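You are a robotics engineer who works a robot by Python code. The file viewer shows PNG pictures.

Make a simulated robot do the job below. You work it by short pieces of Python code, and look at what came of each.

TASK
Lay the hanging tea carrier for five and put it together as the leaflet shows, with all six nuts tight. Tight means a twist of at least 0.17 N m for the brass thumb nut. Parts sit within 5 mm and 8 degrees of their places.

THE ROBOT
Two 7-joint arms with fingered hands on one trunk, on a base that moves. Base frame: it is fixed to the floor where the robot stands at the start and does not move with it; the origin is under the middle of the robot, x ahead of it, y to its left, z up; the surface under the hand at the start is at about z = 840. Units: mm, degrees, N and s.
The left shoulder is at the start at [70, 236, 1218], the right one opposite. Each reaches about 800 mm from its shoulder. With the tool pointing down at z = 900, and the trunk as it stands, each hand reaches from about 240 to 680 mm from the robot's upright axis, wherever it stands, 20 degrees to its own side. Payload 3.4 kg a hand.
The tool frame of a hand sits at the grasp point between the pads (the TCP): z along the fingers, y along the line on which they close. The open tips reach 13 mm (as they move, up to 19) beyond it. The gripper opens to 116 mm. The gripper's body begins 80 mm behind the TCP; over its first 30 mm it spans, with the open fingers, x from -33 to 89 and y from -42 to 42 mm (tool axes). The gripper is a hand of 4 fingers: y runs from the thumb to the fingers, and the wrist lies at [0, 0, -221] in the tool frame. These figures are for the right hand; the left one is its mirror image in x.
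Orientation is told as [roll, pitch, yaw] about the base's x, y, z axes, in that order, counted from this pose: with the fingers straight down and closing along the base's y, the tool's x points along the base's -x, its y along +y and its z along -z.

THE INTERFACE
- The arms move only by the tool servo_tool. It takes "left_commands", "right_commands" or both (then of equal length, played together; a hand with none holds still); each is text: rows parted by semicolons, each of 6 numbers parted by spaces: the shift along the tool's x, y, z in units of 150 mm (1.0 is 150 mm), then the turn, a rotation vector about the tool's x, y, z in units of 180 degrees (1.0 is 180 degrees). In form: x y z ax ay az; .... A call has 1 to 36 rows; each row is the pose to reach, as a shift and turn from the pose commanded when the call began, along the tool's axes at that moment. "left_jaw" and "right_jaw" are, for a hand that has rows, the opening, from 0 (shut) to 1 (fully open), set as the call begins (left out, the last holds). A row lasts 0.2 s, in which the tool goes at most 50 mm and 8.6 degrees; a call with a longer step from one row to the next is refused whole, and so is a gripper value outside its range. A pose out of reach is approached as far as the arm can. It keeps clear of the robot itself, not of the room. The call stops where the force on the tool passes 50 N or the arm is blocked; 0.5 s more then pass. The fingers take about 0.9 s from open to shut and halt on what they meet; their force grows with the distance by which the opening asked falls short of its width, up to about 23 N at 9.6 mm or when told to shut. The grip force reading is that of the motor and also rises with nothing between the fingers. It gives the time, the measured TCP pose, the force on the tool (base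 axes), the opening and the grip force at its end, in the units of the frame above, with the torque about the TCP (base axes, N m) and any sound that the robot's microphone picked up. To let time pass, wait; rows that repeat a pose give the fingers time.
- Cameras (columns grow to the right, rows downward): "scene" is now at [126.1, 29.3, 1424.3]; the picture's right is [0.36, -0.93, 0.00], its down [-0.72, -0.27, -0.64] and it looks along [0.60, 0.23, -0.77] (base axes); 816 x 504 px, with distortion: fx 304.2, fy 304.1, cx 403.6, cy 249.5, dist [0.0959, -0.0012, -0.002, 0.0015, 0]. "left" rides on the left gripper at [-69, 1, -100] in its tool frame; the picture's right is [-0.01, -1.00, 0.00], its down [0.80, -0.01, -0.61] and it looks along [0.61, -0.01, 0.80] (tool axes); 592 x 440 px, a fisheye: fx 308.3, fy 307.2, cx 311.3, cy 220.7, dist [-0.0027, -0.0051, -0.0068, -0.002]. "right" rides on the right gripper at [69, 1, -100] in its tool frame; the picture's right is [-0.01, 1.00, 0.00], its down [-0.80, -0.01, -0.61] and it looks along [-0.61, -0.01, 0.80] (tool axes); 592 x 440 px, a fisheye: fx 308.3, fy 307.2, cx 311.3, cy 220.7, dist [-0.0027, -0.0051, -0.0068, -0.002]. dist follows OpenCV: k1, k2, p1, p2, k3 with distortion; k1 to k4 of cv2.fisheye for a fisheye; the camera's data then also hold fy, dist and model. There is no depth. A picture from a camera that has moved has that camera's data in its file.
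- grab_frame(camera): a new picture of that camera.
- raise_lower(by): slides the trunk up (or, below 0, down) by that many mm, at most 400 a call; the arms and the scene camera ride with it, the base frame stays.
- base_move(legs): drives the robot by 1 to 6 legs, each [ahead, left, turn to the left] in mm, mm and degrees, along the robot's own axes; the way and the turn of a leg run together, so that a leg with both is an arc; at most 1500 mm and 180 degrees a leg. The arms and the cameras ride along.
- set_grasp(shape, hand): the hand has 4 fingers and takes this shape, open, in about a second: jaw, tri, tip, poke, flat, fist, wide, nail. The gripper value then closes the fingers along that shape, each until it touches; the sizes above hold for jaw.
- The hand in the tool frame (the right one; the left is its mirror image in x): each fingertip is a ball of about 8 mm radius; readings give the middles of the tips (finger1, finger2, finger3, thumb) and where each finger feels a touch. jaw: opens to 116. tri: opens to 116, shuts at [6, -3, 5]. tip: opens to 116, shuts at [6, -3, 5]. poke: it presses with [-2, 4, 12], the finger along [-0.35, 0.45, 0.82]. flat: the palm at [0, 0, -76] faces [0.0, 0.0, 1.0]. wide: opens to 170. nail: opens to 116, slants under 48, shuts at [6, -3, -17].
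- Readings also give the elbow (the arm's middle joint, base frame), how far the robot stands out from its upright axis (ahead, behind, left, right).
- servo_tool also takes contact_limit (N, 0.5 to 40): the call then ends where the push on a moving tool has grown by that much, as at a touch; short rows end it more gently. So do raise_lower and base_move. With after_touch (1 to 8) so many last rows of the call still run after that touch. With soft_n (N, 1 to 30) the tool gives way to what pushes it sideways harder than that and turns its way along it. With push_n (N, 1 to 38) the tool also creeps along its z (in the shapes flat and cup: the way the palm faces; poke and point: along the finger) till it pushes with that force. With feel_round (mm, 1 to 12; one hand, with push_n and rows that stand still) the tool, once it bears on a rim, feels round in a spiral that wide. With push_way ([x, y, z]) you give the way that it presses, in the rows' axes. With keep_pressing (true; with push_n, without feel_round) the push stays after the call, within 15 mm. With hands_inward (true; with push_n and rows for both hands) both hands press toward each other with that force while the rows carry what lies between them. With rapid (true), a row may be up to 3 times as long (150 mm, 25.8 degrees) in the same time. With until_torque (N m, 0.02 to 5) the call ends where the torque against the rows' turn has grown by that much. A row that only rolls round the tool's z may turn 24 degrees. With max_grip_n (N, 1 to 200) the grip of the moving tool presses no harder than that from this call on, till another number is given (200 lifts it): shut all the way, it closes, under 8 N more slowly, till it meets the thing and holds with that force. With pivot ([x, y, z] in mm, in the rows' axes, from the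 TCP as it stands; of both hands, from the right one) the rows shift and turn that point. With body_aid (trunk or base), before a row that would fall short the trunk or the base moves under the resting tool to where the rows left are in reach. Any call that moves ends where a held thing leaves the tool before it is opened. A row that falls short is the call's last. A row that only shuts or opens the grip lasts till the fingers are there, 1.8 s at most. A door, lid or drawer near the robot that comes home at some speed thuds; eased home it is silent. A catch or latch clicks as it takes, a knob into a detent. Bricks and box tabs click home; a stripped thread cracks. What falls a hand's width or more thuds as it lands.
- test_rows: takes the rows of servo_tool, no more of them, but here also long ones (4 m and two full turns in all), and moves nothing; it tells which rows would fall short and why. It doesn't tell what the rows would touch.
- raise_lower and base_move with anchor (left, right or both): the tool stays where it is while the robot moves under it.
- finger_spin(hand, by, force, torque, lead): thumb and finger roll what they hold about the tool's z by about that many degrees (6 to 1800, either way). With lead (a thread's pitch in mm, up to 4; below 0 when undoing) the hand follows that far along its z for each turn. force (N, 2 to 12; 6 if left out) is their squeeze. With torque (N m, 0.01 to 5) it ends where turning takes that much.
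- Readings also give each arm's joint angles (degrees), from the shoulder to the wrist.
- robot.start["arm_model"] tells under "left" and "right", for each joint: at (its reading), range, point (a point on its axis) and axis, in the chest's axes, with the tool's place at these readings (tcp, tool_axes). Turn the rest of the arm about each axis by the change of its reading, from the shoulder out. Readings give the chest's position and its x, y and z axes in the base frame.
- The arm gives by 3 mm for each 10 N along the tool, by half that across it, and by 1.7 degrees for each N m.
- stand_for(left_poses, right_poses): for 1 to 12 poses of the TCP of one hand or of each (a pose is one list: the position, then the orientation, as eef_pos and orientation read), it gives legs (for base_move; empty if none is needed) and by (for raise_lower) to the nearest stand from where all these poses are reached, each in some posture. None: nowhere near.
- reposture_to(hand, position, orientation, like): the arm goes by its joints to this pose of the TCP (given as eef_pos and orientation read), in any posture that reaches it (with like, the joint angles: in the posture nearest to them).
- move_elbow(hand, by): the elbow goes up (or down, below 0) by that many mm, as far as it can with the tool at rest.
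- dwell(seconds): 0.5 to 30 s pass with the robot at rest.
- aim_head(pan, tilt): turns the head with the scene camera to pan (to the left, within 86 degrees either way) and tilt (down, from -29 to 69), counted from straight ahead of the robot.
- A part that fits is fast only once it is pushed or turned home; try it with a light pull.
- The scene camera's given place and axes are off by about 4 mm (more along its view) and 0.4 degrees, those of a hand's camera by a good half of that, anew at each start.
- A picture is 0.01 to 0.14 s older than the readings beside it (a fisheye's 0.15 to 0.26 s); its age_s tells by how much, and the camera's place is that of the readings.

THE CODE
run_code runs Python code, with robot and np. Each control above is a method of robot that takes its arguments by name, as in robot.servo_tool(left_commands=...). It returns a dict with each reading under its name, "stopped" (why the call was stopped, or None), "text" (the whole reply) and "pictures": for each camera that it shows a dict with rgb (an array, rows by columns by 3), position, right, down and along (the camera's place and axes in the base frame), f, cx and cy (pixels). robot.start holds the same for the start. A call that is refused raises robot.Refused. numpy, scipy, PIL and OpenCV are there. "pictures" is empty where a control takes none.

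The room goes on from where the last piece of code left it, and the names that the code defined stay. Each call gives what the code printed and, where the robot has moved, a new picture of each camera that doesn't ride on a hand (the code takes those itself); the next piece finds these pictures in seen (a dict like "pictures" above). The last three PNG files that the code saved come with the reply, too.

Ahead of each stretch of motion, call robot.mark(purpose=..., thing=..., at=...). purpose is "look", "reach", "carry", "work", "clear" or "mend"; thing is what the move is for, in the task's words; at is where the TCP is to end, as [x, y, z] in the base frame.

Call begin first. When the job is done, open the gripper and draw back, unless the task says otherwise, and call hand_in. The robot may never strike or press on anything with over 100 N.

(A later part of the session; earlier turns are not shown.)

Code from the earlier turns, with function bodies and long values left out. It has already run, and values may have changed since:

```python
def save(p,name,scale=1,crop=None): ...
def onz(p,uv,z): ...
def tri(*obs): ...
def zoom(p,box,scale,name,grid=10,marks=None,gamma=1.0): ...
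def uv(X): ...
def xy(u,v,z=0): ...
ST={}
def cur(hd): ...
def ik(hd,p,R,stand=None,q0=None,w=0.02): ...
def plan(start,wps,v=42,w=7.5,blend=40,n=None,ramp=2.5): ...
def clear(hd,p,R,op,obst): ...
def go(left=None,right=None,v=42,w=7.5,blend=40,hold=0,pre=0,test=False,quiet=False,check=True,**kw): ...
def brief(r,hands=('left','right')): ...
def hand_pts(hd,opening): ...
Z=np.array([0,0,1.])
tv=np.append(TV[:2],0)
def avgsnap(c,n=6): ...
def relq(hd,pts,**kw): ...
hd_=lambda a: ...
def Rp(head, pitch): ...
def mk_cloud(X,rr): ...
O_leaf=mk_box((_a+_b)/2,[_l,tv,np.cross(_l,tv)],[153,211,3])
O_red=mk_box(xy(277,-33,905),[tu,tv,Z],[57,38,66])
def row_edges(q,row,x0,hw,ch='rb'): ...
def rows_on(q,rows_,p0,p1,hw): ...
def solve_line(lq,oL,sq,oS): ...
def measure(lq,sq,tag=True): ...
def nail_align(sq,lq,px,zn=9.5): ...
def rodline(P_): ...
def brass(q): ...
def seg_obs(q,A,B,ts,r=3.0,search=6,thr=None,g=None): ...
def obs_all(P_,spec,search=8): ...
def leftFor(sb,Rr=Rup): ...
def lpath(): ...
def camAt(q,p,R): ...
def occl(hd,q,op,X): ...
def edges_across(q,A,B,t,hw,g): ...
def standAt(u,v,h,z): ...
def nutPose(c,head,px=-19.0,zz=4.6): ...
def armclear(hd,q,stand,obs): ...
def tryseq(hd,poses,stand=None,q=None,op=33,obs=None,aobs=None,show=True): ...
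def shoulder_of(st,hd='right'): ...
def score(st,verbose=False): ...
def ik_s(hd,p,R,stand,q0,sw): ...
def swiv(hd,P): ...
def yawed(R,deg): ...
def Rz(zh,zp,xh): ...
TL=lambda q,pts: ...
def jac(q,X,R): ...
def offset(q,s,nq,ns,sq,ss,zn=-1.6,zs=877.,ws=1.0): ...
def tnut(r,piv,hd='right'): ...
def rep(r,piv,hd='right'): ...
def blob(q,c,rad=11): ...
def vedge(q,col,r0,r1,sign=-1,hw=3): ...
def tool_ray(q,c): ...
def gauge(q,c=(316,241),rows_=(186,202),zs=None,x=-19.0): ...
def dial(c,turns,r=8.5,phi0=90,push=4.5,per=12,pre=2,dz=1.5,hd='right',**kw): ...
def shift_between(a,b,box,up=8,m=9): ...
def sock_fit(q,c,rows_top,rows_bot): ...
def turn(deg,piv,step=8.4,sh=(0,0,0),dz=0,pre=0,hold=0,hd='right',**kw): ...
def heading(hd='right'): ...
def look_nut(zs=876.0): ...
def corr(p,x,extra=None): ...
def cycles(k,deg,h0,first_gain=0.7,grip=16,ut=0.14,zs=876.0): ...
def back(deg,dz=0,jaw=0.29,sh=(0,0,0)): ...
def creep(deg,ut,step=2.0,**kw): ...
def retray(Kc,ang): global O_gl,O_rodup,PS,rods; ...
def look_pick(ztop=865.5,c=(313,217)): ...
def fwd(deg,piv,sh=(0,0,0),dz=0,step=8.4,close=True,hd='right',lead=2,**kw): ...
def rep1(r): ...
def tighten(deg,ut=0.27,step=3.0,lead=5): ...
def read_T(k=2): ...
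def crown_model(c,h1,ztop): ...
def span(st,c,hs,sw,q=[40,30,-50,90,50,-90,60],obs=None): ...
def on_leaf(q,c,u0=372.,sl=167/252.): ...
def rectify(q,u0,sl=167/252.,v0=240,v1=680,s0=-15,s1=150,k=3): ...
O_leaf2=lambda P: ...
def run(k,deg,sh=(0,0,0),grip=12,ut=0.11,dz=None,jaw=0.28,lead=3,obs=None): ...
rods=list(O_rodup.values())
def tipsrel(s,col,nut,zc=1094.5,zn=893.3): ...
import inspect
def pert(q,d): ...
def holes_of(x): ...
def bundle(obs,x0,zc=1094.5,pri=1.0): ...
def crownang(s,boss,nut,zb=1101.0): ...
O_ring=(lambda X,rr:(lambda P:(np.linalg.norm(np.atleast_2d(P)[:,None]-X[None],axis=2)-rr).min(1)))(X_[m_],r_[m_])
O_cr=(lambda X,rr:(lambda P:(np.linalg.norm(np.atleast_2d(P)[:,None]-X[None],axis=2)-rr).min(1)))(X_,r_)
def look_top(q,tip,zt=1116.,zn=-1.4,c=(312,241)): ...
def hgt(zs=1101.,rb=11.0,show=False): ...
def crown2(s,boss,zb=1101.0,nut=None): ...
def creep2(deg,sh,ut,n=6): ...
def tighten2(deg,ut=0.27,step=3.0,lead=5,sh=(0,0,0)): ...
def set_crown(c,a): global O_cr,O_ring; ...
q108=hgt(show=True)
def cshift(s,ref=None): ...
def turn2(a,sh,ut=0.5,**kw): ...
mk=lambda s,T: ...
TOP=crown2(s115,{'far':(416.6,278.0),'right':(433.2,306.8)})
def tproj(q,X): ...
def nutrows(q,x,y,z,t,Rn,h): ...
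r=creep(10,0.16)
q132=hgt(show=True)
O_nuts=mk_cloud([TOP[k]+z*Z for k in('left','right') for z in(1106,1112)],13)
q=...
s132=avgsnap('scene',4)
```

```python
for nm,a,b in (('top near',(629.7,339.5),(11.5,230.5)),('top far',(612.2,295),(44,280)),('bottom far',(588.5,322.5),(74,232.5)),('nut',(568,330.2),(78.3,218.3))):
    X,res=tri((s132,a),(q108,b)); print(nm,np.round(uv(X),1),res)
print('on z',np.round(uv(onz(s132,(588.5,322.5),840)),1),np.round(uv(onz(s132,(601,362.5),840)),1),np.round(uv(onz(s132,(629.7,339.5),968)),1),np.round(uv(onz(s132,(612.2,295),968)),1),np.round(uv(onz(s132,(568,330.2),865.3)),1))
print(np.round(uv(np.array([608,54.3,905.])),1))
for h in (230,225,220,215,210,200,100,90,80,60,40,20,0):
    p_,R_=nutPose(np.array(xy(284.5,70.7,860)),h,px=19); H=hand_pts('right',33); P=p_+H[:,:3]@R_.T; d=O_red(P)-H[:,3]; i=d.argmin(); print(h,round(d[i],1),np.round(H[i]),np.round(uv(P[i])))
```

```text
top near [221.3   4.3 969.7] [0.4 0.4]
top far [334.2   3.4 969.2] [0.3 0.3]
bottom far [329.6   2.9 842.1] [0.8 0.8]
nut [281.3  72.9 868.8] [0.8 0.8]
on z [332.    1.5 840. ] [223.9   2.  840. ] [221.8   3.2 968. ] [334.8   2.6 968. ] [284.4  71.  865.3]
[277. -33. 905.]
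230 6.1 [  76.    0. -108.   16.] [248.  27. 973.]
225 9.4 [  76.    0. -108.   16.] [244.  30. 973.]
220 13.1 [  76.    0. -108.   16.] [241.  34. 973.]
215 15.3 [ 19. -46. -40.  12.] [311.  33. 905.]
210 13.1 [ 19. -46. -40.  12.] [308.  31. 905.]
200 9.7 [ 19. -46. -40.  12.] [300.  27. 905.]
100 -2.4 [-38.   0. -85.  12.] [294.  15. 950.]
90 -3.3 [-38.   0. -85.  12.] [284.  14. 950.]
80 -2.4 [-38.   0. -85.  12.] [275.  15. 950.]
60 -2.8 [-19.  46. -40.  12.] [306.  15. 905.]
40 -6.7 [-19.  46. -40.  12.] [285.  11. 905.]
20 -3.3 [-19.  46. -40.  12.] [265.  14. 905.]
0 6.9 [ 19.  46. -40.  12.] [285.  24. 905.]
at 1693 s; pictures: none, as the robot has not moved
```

```python
ND=np.array(xy(284.0,71.2,882))
p,R=cur('right')
wpsD=[(p+32*Z+3*hd_(235),Rp(196,0)),(p+50*Z+55*hd_(275),Rp(205,0)),(np.array(xy(270,170,1060)),Rp(216,0)),nutPose(ND+70*Z+12*tv,216,px=19),nutPose(ND,216,px=19)]
pl=plan((p,R),wpsD,v=42,w=8,blend=22); print([[int(c) for c in clear('right',a,b,33,[O_ring,O_red,rods[2]])] for a,b in pl])
q=tryseq('right',pl[2::3],op=33,obs=[O_ring],aobs=[O_cr,O_red]+rods)
robot.mark(purpose='reach',thing='third top nut on the board',at=[float(x) for x in nutPose(ND,216,px=19)[0]])
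r=go(right=wpsD,v=42,w=8,blend=22,pre=2,right_jaw=0.28)
def look_near(ztop=865.3,c=(314,122),box=(230,60,400,220)):
    q=avgsnap('right',4); h_=blob(q,blob(q,c,15),12); p,R=q['tcp']; n=R.T@(onz(q,h_,ztop)-p)
    zoom(q,box,6,'b.png',gamma=0.7,marks=[h_]); print(np.round(h_,1),'nut',np.round(n,2),np.round(uv(p+R@n),1)); return q,n
print(tproj(q132,[19,1,21]),tproj(q132,[19,1,-1]))
q133,n_=look_near(c=tuple(tproj(q132,[19,1,21])[0]))
s133=avgsnap('scene',4); zoom(s133,(380,262,445,322),14,'a.png',gamma=0.7,marks=mk(s133,TOP))
```

```text
[[11, 409, 12], [17, 413, 22], [26, 390, 33], [41, 354, 47], [60, 316, 68], [89, 279, 88], [123, 244, 116], [159, 209, 147], [196, 175, 180], [233, 140, 209], [265, 106, 221], [292, 72, 235], [311, 37, 252], [321, 21, 258], [326, 17, 256], [329, 16, 255]]
[ 135.  376. 1162.] [  62   64  -62  132   82 -100  -20] 0.0 hand [26] arm [168, 325, 242, 242, 222] elb [ 120.   75. 1337.]
[ 192.  282. 1122.] [ 57  84 -65 127  82 -85 -49] 0.0 hand [89] arm [183, 369, 243, 264, 220] elb [  66.    6. 1372.]
[ 254.  193. 1073.] [ 52  90 -70 110  84 -73 -75] 0.0 hand [196] arm [238, 326, 279, 316, 257] elb [  45.  -11. 1383.]
[290. 118. 989.] [ 45  85 -75  90  86 -60 -93] 0.0 hand [292] arm [294, 219, 318, 363, 295] elb [  55.   -2. 1363.]
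[299.  84. 894.] [  38   73  -78   68   91  -50 -105] 0.0 hand [326] arm [314, 119, 338, 383, 305] elb [  73.   27. 1312.]
right pos [610.0, 171.7, 887.7] rpy [0.1, -0.3, 43.7] F [-1.0, 0.4, 0.6] T [-0.02, -0.01, -0.01] w 32.4 gf 0.0 q [36, 73, -78, 67, 92, -48, -105]
  t 1698.7 chest z 1393.6 []
[[313.1 137. ]] [[313.6 159.6]]
[307.2 139.7] nut [17.2 -1.6 22.3] [282.7  71.8 865.3]
at 1699 s; pictures: scene, b.png, a.png
```

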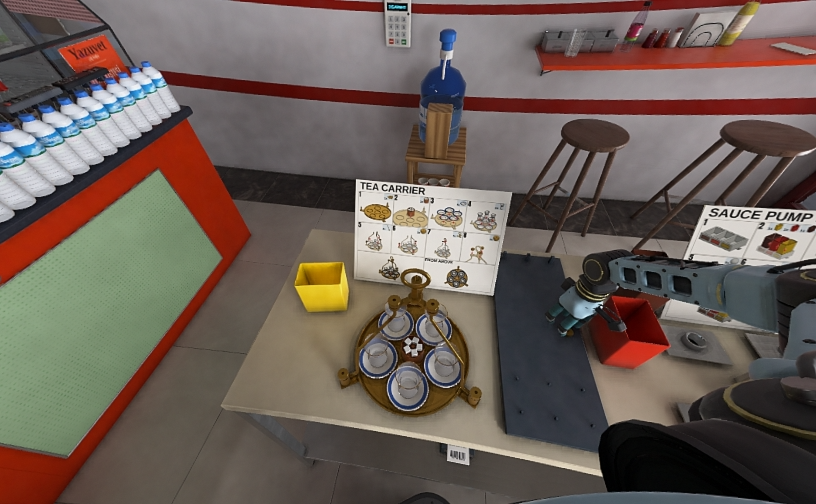

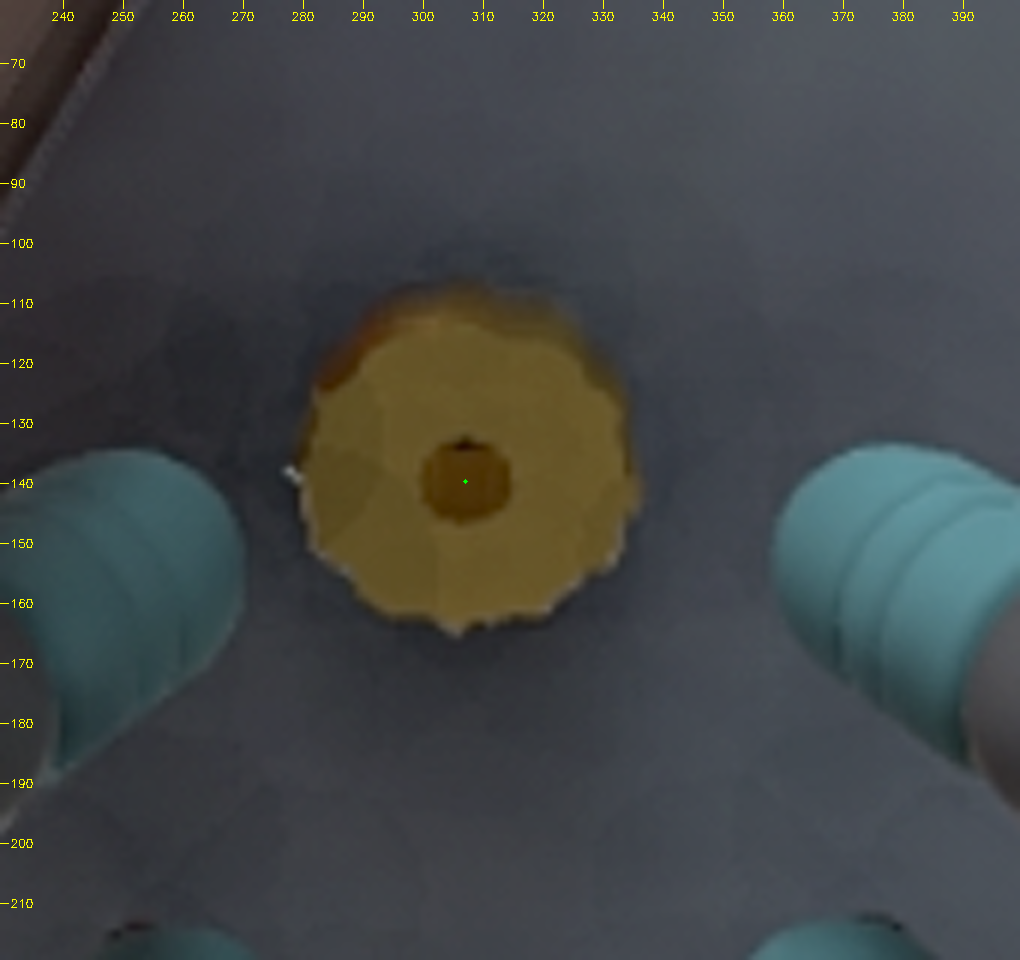

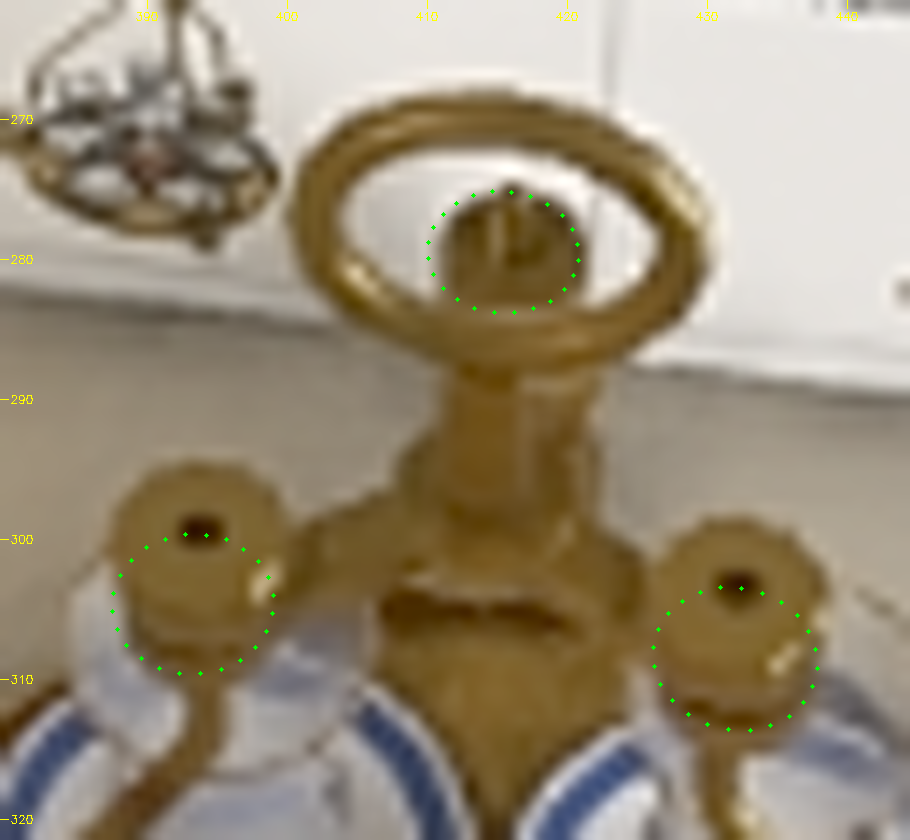

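```python
print(tproj(q133,[[19,-24.2,4.3],[19,24.2,4.3],[-19,-24.2,4.3],[-19,24.2,4.3]]))
dx,dy=n_[0]-18.6,n_[1]-1.1; dz=n_[2]+0.7
r=relq('right',[(dx*a,dy*a,dz*b) for a,b in((0.6,0.15),(1,0.35),(1,0.55),(1,0.75),(1,0.9),(1,1))],contact_limit=3); brief(r,('right',))
q134,n_=look_near(c=(314,159),box=(230,90,400,250))
```

```text
[[247.2 155. ]
 [374.5 153.7]
 [257.8 231.9]
 [365.7 230.9]]
right pos [614.2, 171.4, 863.4] rpy [0.2, -0.3, 43.7] F [0.0, -0.7, 1.7] T [0.02, 0.01, 0.04] w 32.4 gf 0.0 q [35, 68, -77, 60, 93, -47, -109]
  t 1700.5 chest z 1393.6 ['right_touch: [-, -, [-15.7, -25.7, 15.0], [19.3, -26.2, 14.2]]']
[314.5 157.4] nut [20.4  1.3 -2. ] [282.5  71.3 865.3]
at 1700 s; pictures: scene, b.png
```

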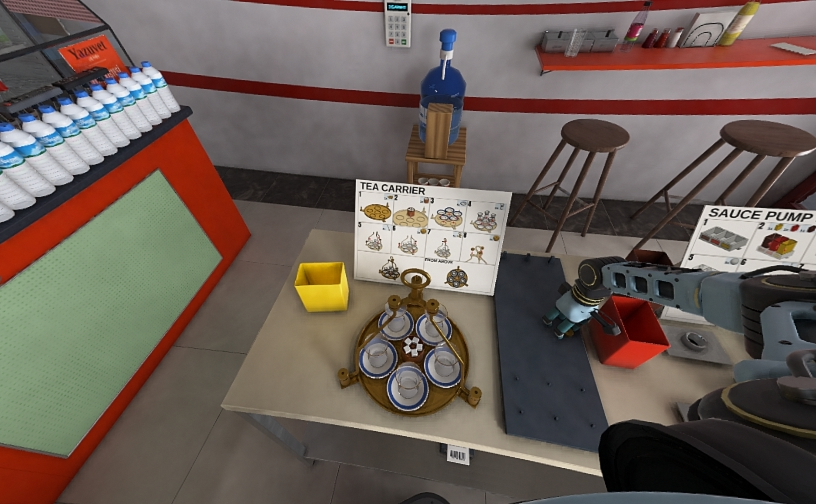

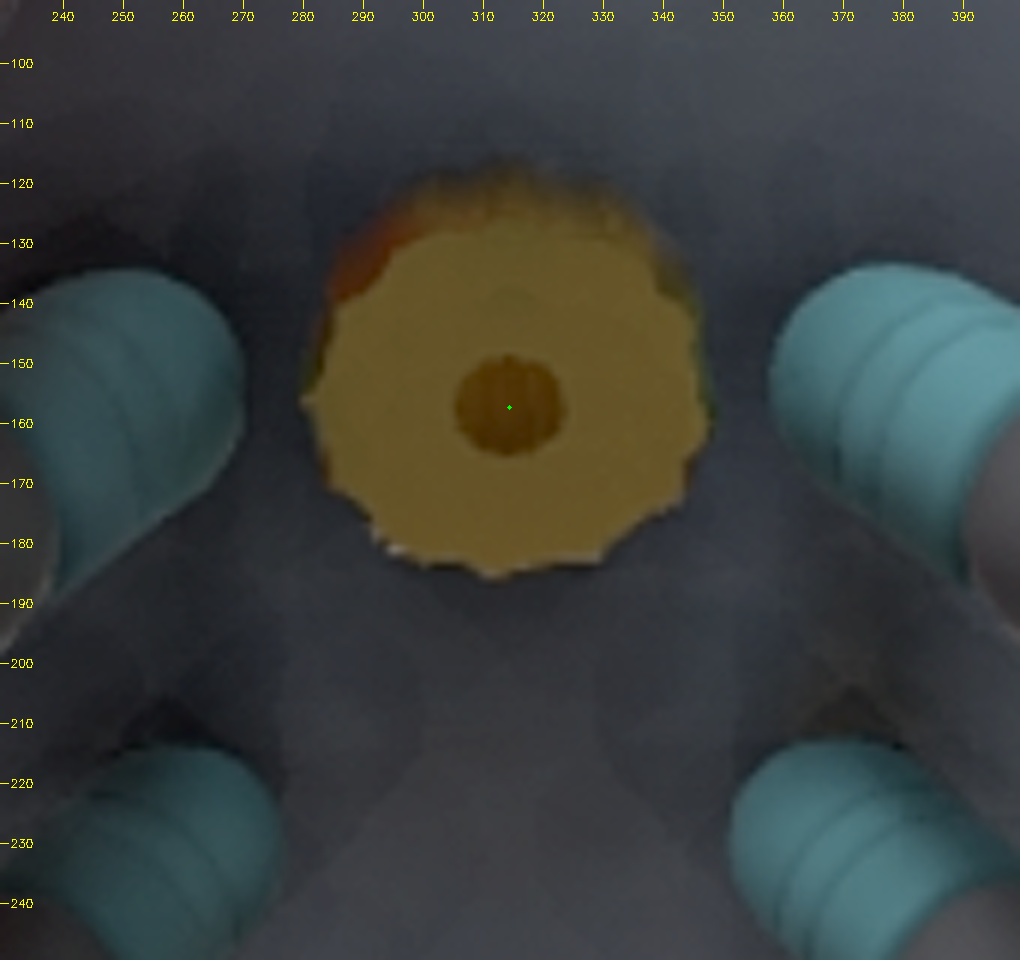

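```python
r=relq('right',[(1.3,0.1,-1.2)]*9,right_jaw=0,max_grip_n=8); brief(r,('right',)); print(ST['right_fingertips'])
q135,n_=look_near(c=(314,159),box=(230,90,400,250))
```

```text
right pos [613.4, 170.7, 864.5] rpy [0.2, -0.3, 43.7] F [0.6, -0.6, 0.1] T [-0.03, 0.02, 0.01] w 13.5 gf 7.7 q [35, 68, -77, 60, 93, -46, -109]
  t 1702.3 chest z 1393.6 ['right_touch: [[18.6, 12.4, 4.4], -, -, [18.3, -9.5, 3.8]]']
[[18.7, 18.6, 3.5], [-19.0, 6.8, 4.2], [-18.9, -5.8, 4.4], [19.4, -17.1, 4.2]]
[318.1 159.8] nut [18.8  2.6 -0.9] [282.1  72.7 865.3]
at 1702 s; pictures: scene, b.png
```

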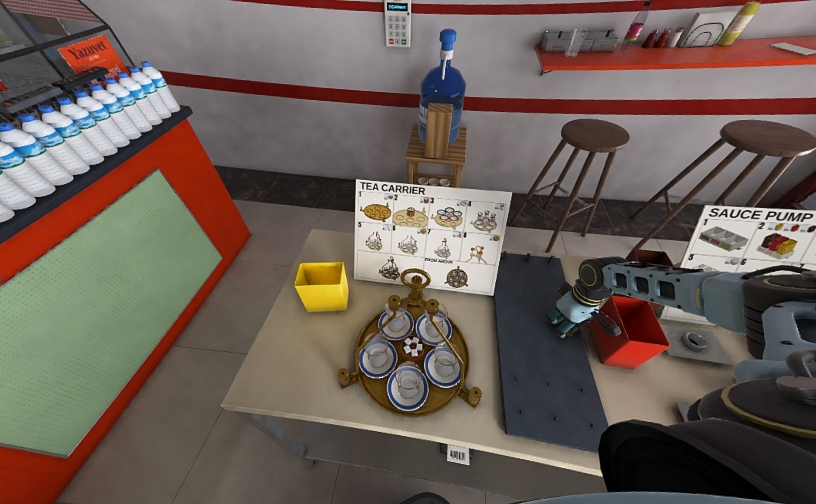

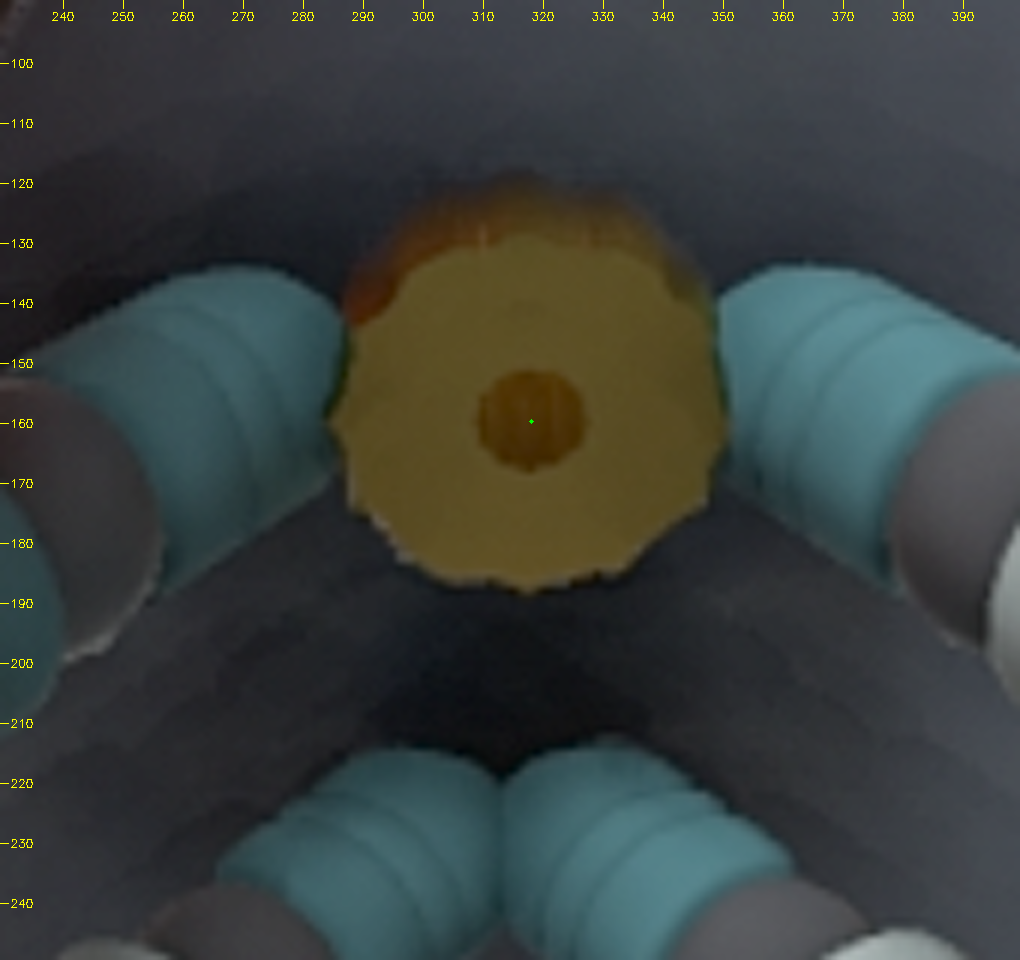

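```python
p,R=cur('right')
HF=200; hov=nutPose(TOP['far']+1143*Z-9*hd_(HF),HF,px=18.8)
wps3=[(p+75*Z+8*tv,R),nutPose(xy(275,220,1080),210,px=19),nutPose(xy(255,400,1170),203,px=19),(hov[0]+10*Z+6*hd_(330),hov[1]),hov]
pl=plan((p,R),wps3,v=38,w=8); print([[int(c) for c in clear('right',a,b,25,[O_ring,O_red,rods[0],O_nuts])] for a,b in pl])
robot.mark(purpose='carry',thing='third top nut onto the far rod top',at=[float(x) for x in nutPose(TOP['far']+1116*Z,HF,px=19)[0]])
r=go(right=wps3,v=38,w=8)
q136=avgsnap('right',4); s136=avgsnap('scene',4)
zoom(q136,(240,50,390,200),7,'a.png',gamma=0.8)
zoom(s136,(385,250,455,320),12,'c.png',gamma=0.8)
```

```text
[[332, 17, 315, 312], [326, 19, 313, 310], [316, 27, 305, 304], [298, 54, 286, 287], [276, 91, 262, 259], [252, 127, 239, 230], [224, 163, 218, 204], [195, 199, 193, 179], [164, 236, 167, 152], [131, 274, 141, 128], [102, 311, 117, 109], [77, 349, 96, 99], [62, 387, 79, 91], [50, 421, 55, 84], [38, 446, 32, 76], [31, 458, 25, 59], [28, 457, 21, 53]]
right pos [498.3, 546.7, 1147.8] rpy [0.0, 0.3, 28.3] F [0.0, 0.0, -0.3] T [0.02, 0.0, 0.01] w 13.4 gf 8.1 q [69, 41, -67, 96, 75, -100, -31]
  t 1707.0 chest z 1395.1 ['right_touch: [[19.4, 13.4, 4.2], -, -, [18.0, -10.6, 4.6]]']
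at 1707 s; pictures: scene, a.png, c.png
```

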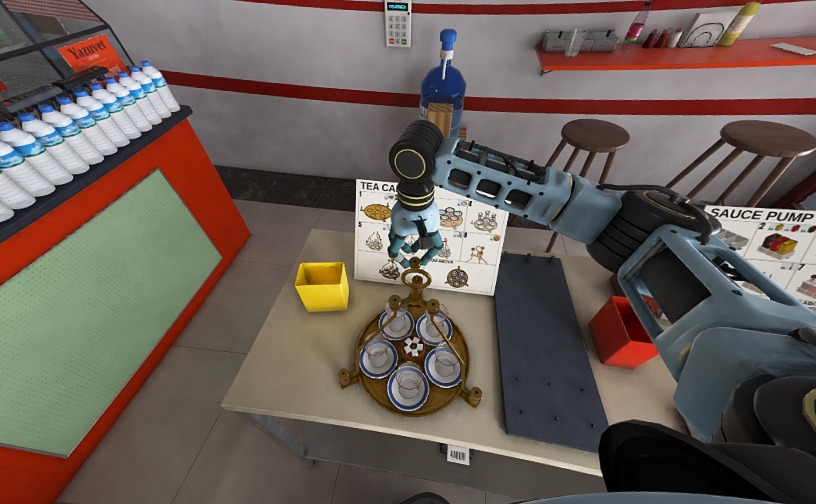

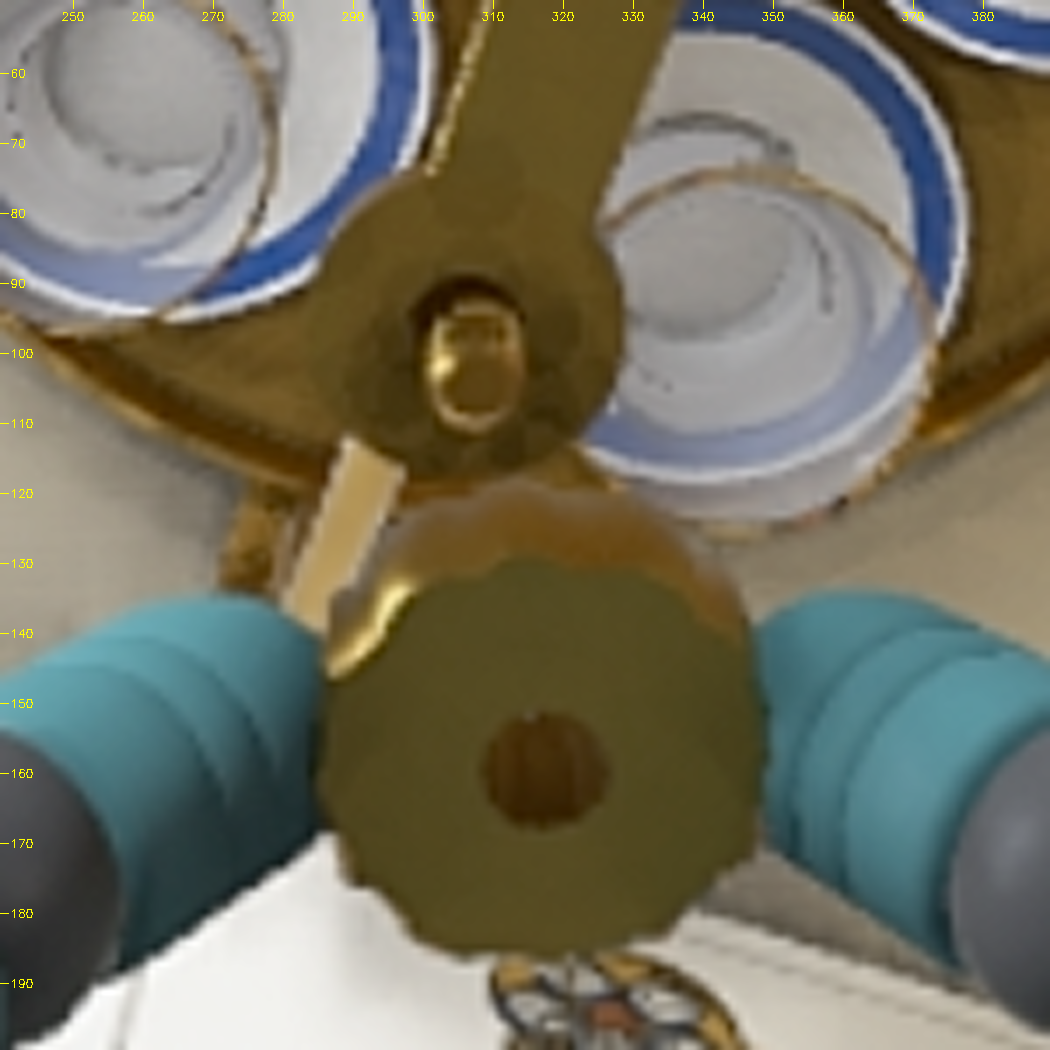

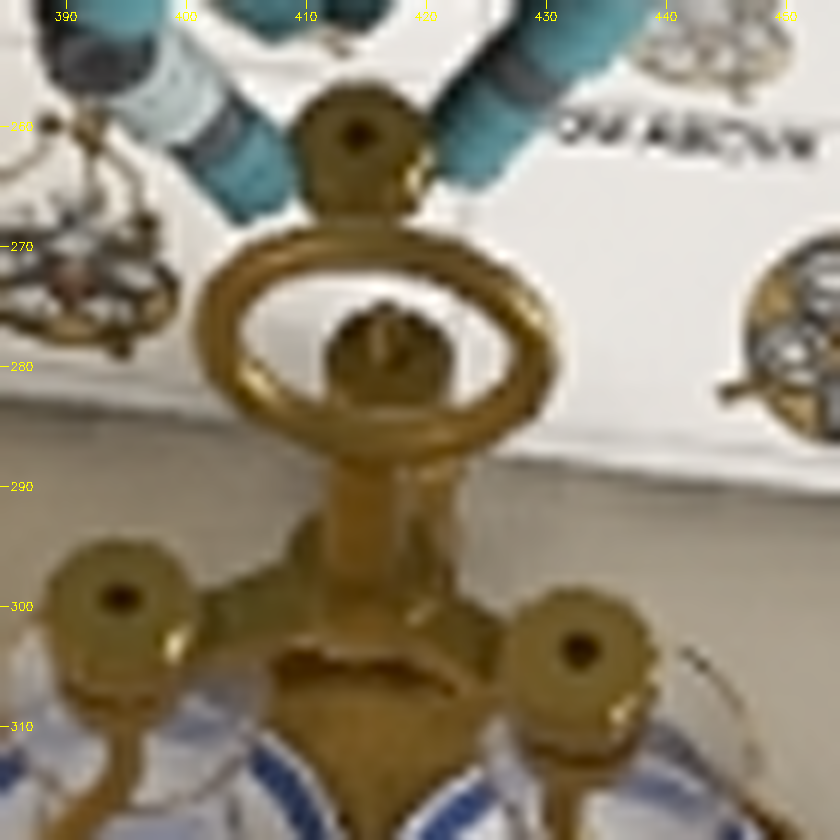

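```python
h_=blob(q136,blob(q136,(317,159),14),12); o,d=tool_ray(q136,h_); n=o+d*(-0.9-o[2])/d[2]; p,R=q136['tcp']
S=R.T@(onz(q136,(307.3,104.6),1116)-p); Bc=R.T@(onz(q136,(306.3,96.3),1101)-p); print(h_,n,S,Bc)
o_=S-n
r=relq('right',[(o_[0]*a,o_[1]*a,z) for a,z in((0.45,3),(0.9,8),(1,12),(1,14))],contact_limit=3); brief(r,('right',))
q137=avgsnap('right',4); s137=avgsnap('scene',4); p,R=q137['tcp']
Bn=np.array([n[0]+Bc[0]-S[0],n[1]+Bc[1]-S[1],p[2]-1101])
zoom(q137,(270,85,365,200),9,'a.png',gamma=0.7,marks=tproj(q137,[Bn+11*np.array([np.cos(b),np.sin(b),0]) for b in np.radians(np.arange(0,360,12))]))
zoom(s137,(395,250,440,295),20,'c.png',gamma=0.8)
p,R=q136['tcp']; zoom(q136,(270,60,365,175),9,'b.png',gamma=0.7,marks=tproj(q136,[Bc+11*np.array([np.cos(b),np.sin(b),0]) for b in np.radians(np.arange(0,360,12))]));
```

```text
[317.3 160.1] [18.7  2.3 -0.9] [30.3 -1.4 32. ] [30.4 -2.  47. ]
right pos [489.3, 538.4, 1133.4] rpy [0.0, 0.3, 28.3] F [0.5, -0.2, -1.4] T [-0.03, -0.02, 0.0] w 13.4 gf 7.6 q [66, 43, -67, 100, 74, -99, -30]
  t 1708.5 chest z 1395.1 ['right_touch: [[19.4, 11.8, 3.6], -, -, [18.4, -11.0, 3.7]]']
at 1708 s; pictures: scene, a.png, c.png, b.png
```

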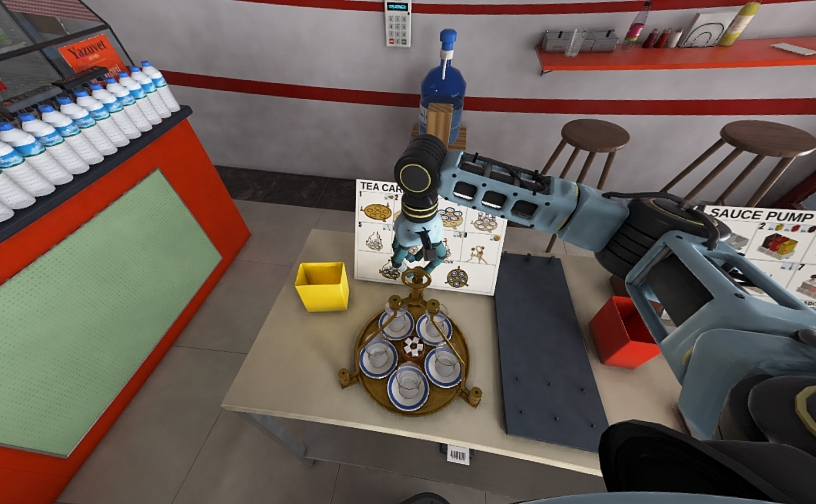

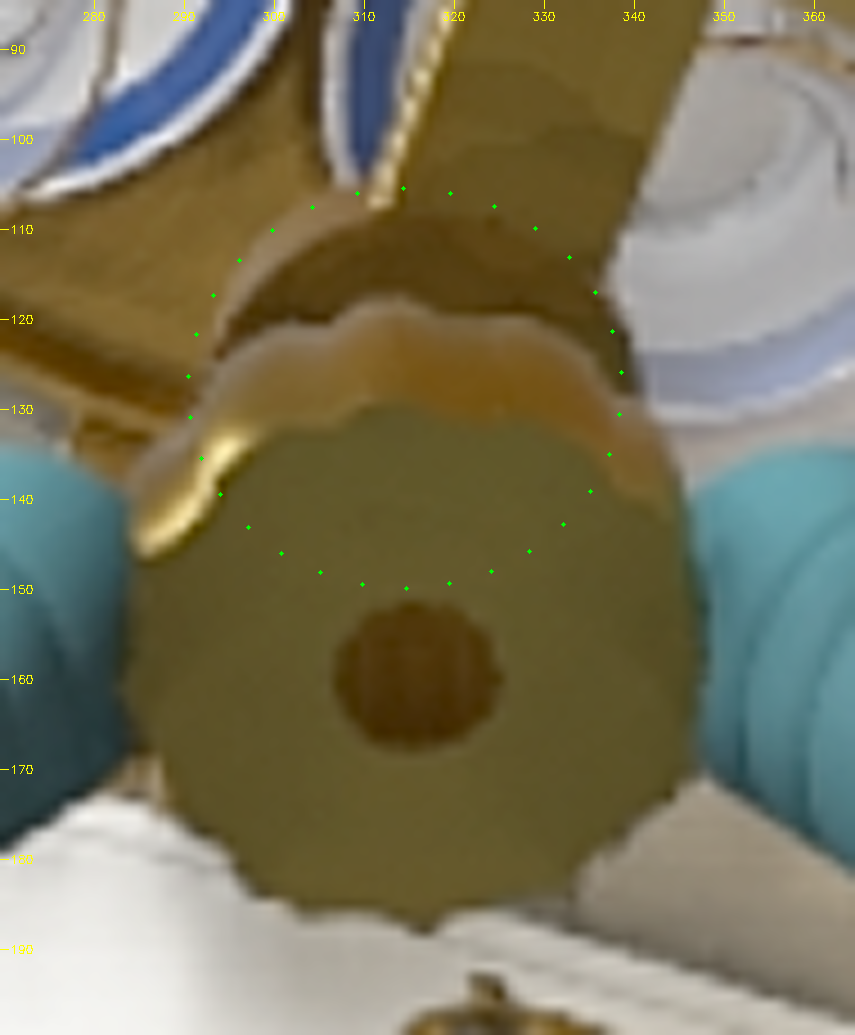

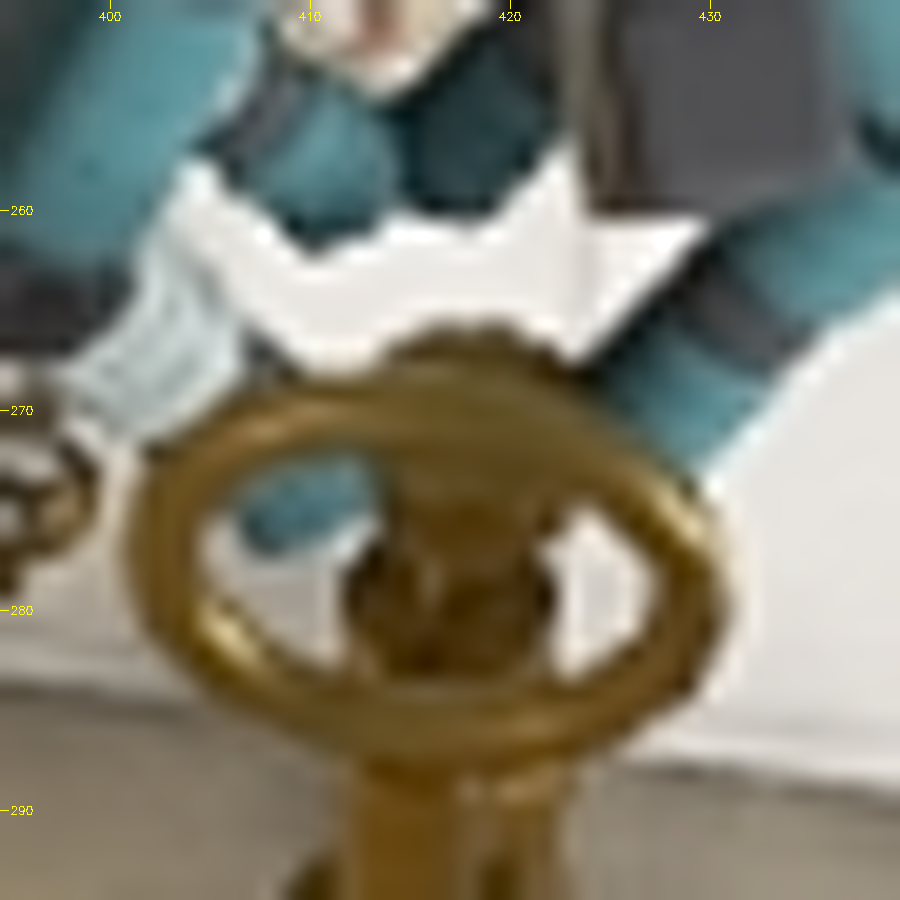

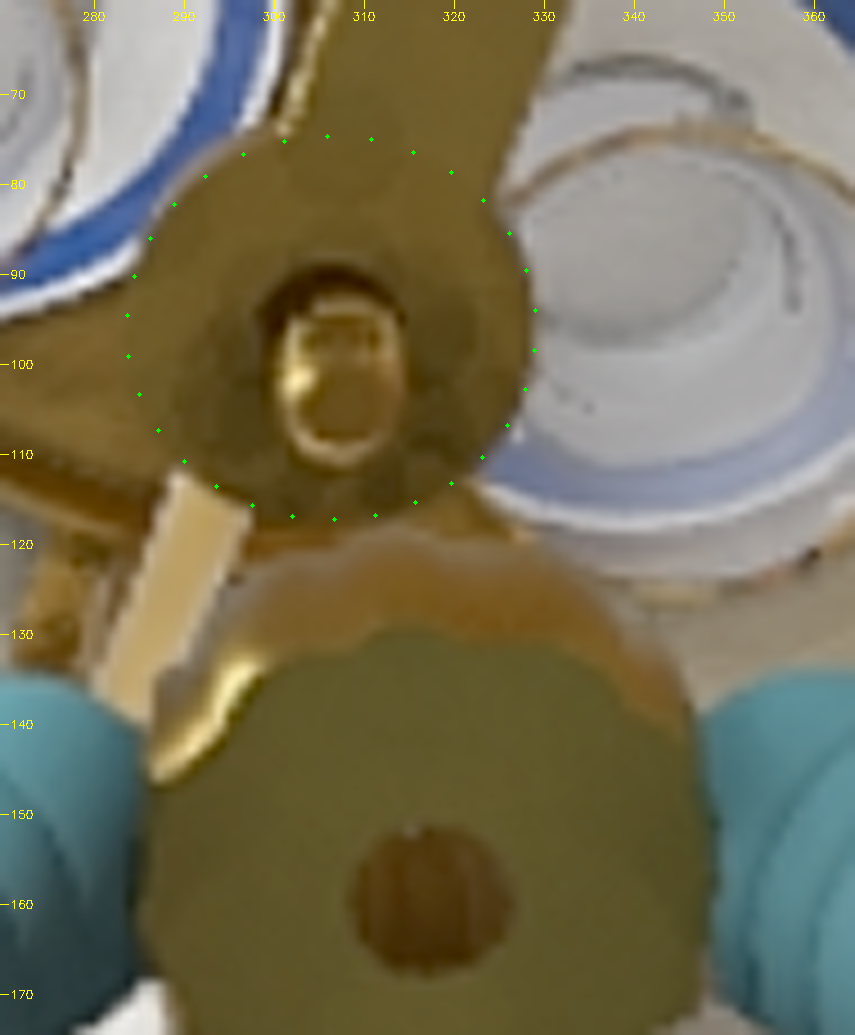

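```python
zs=[0.5,1.5,3,4.5,6,7.5,9,10.5,12,13.5,15,16.5]
r=relq('right',[(-1.2,1.5,z) for z in zs],contact_limit=3.2); brief(r,('right',))
def hgtn(show=False,zs=1101.):
    q=avgsnap('right',3); h_=blob(q,blob(q,(315,160),14),12); p,R=q['tcp']
    if show: zoom(q,(240,85,390,235),7,'a.png',gamma=0.7,marks=[h_])
    o,d=tool_ray(q,h_); n=o+d*(-1-o[2])/d[2]
    print('   look',np.round(h_,1),'nut at z=-1',np.round(n,1)); return q
q138=hgtn(True); s138=avgsnap('scene',4); zoom(s138,(395,250,440,295),20,'c.png',gamma=0.8)
```

```text
right pos [489.0, 540.1, 1120.1] rpy [0.0, 0.4, 28.3] F [0.0, -0.1, 0.2] T [-0.01, -0.02, 0.02] w 13.4 gf 7.8 q [65, 42, -68, 99, 73, -98, -30]
  t 1711.3 chest z 1395.0 ['right_touch: [[18.9, 12.5, 4.0], -, -, [18.0, -11.1, 4.5]]', "stopped in row 12 (right hand): the force on the tool changed by as much as was asked; the commanded pose now lies on the row's line, as far along as the tool got"]
   look [315.2 160.3] nut at z=-1 [18.7  1.6 -1. ]
at 1711 s; pictures: scene, a.png, c.png
```

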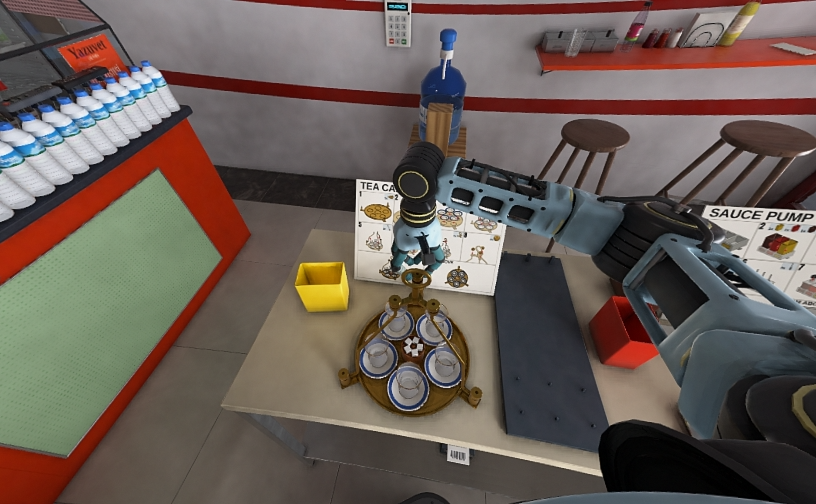

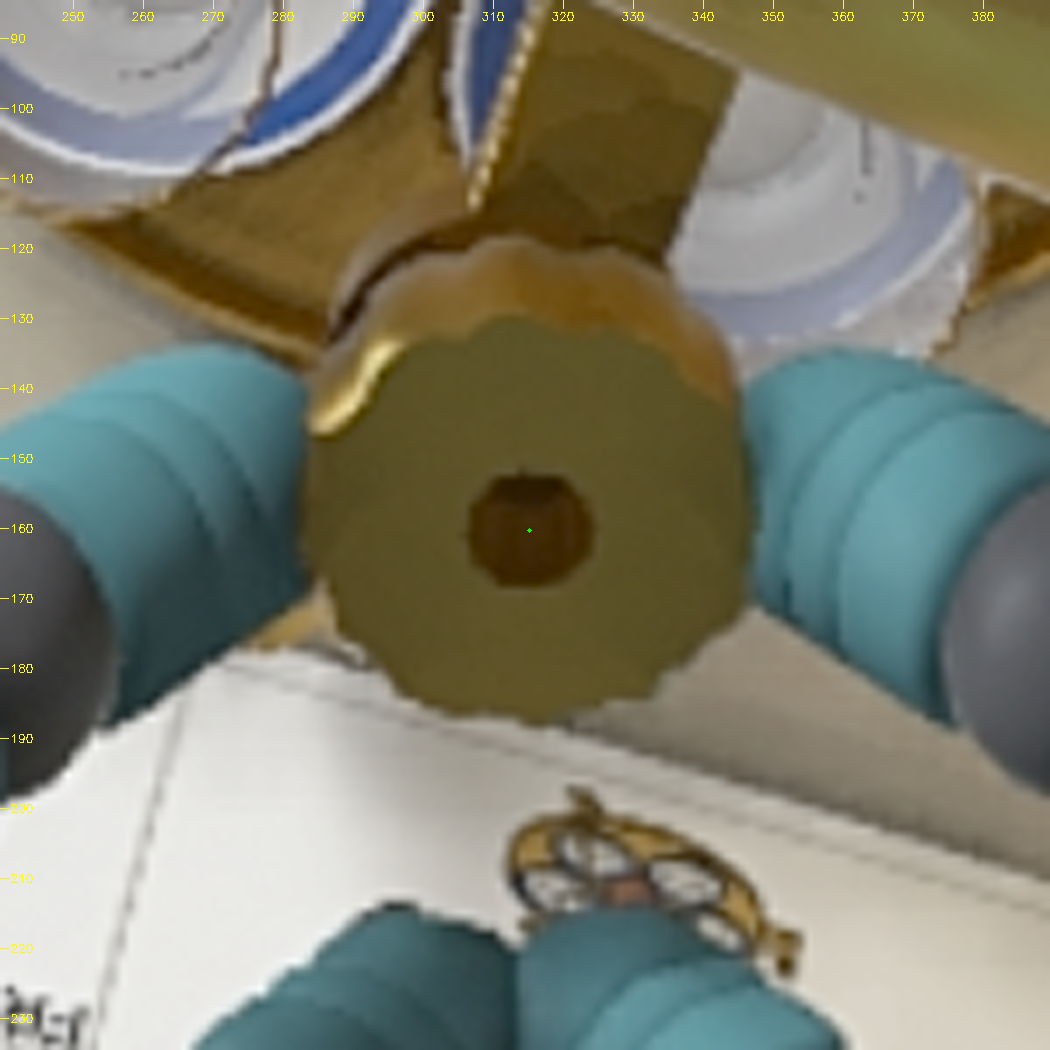

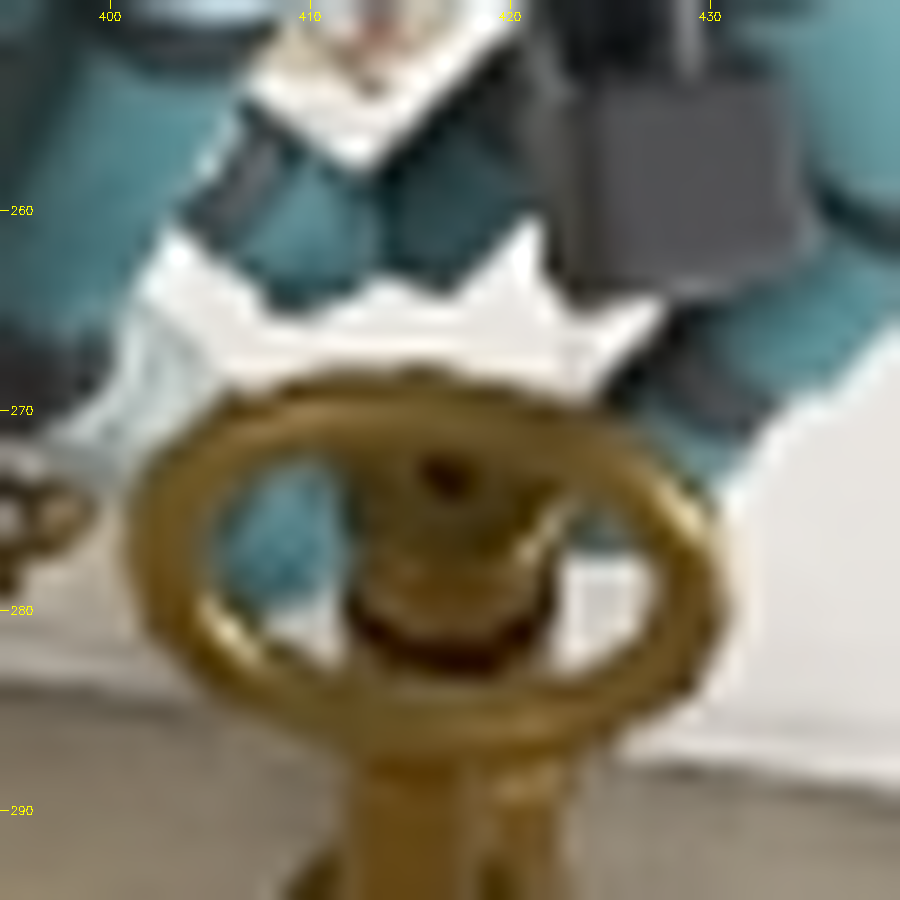

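```python
robot.mark(purpose='work',thing='far top nut (screw it down)',at=[float(x) for x in nutPose(TOP['far']+1113*Z,180,px=19)[0]])
piv=np.array([18.9,0.5])
r=fwd(51,piv,close=False,push_n=3,max_grip_n=11,right_jaw=0.0,until_torque=0.2); rep1(r); print(ST['right_eef_pos'],ST['right_touch'])
q139=hgtn(); s139=avgsnap('scene',3); zoom(s139,(385,235,455,305),12,'c.png',gamma=0.8); save(q139,'b.png',1.5)
r=back(64,dz=-1.5,jaw=0.275); rep1(r); print(ST['right_eef_pos'])
q140=hgtn(True)
```

```text
t 1713.5 head 149 F [ 0.3  0.3 -3.3] Tn 0.03 touch [[18.7, 12.6, 4.2], None, None, [17.9, -10.5, 4.6]] elb [ 144.  155. 1300.] q7 20.2 
[488.7, 523.3, 1119.5] [[18.7, 12.6, 4.2], None, None, [17.9, -10.5, 4.6]]
   look [315.7 161.1] nut at z=-1 [18.3  1.7 -1. ]
t 1715.9 head 213 F [-0.1 -0.5 -0. ] Tn -0.02 touch None elb [ 150.  174. 1307.] q7 -42.8 
[487.0, 543.5, 1122.0]
   look [317.3 158.4] nut at z=-1 [19.4  2.3 -1. ]
at 1716 s; pictures: scene, c.png, b.png, a.png
```

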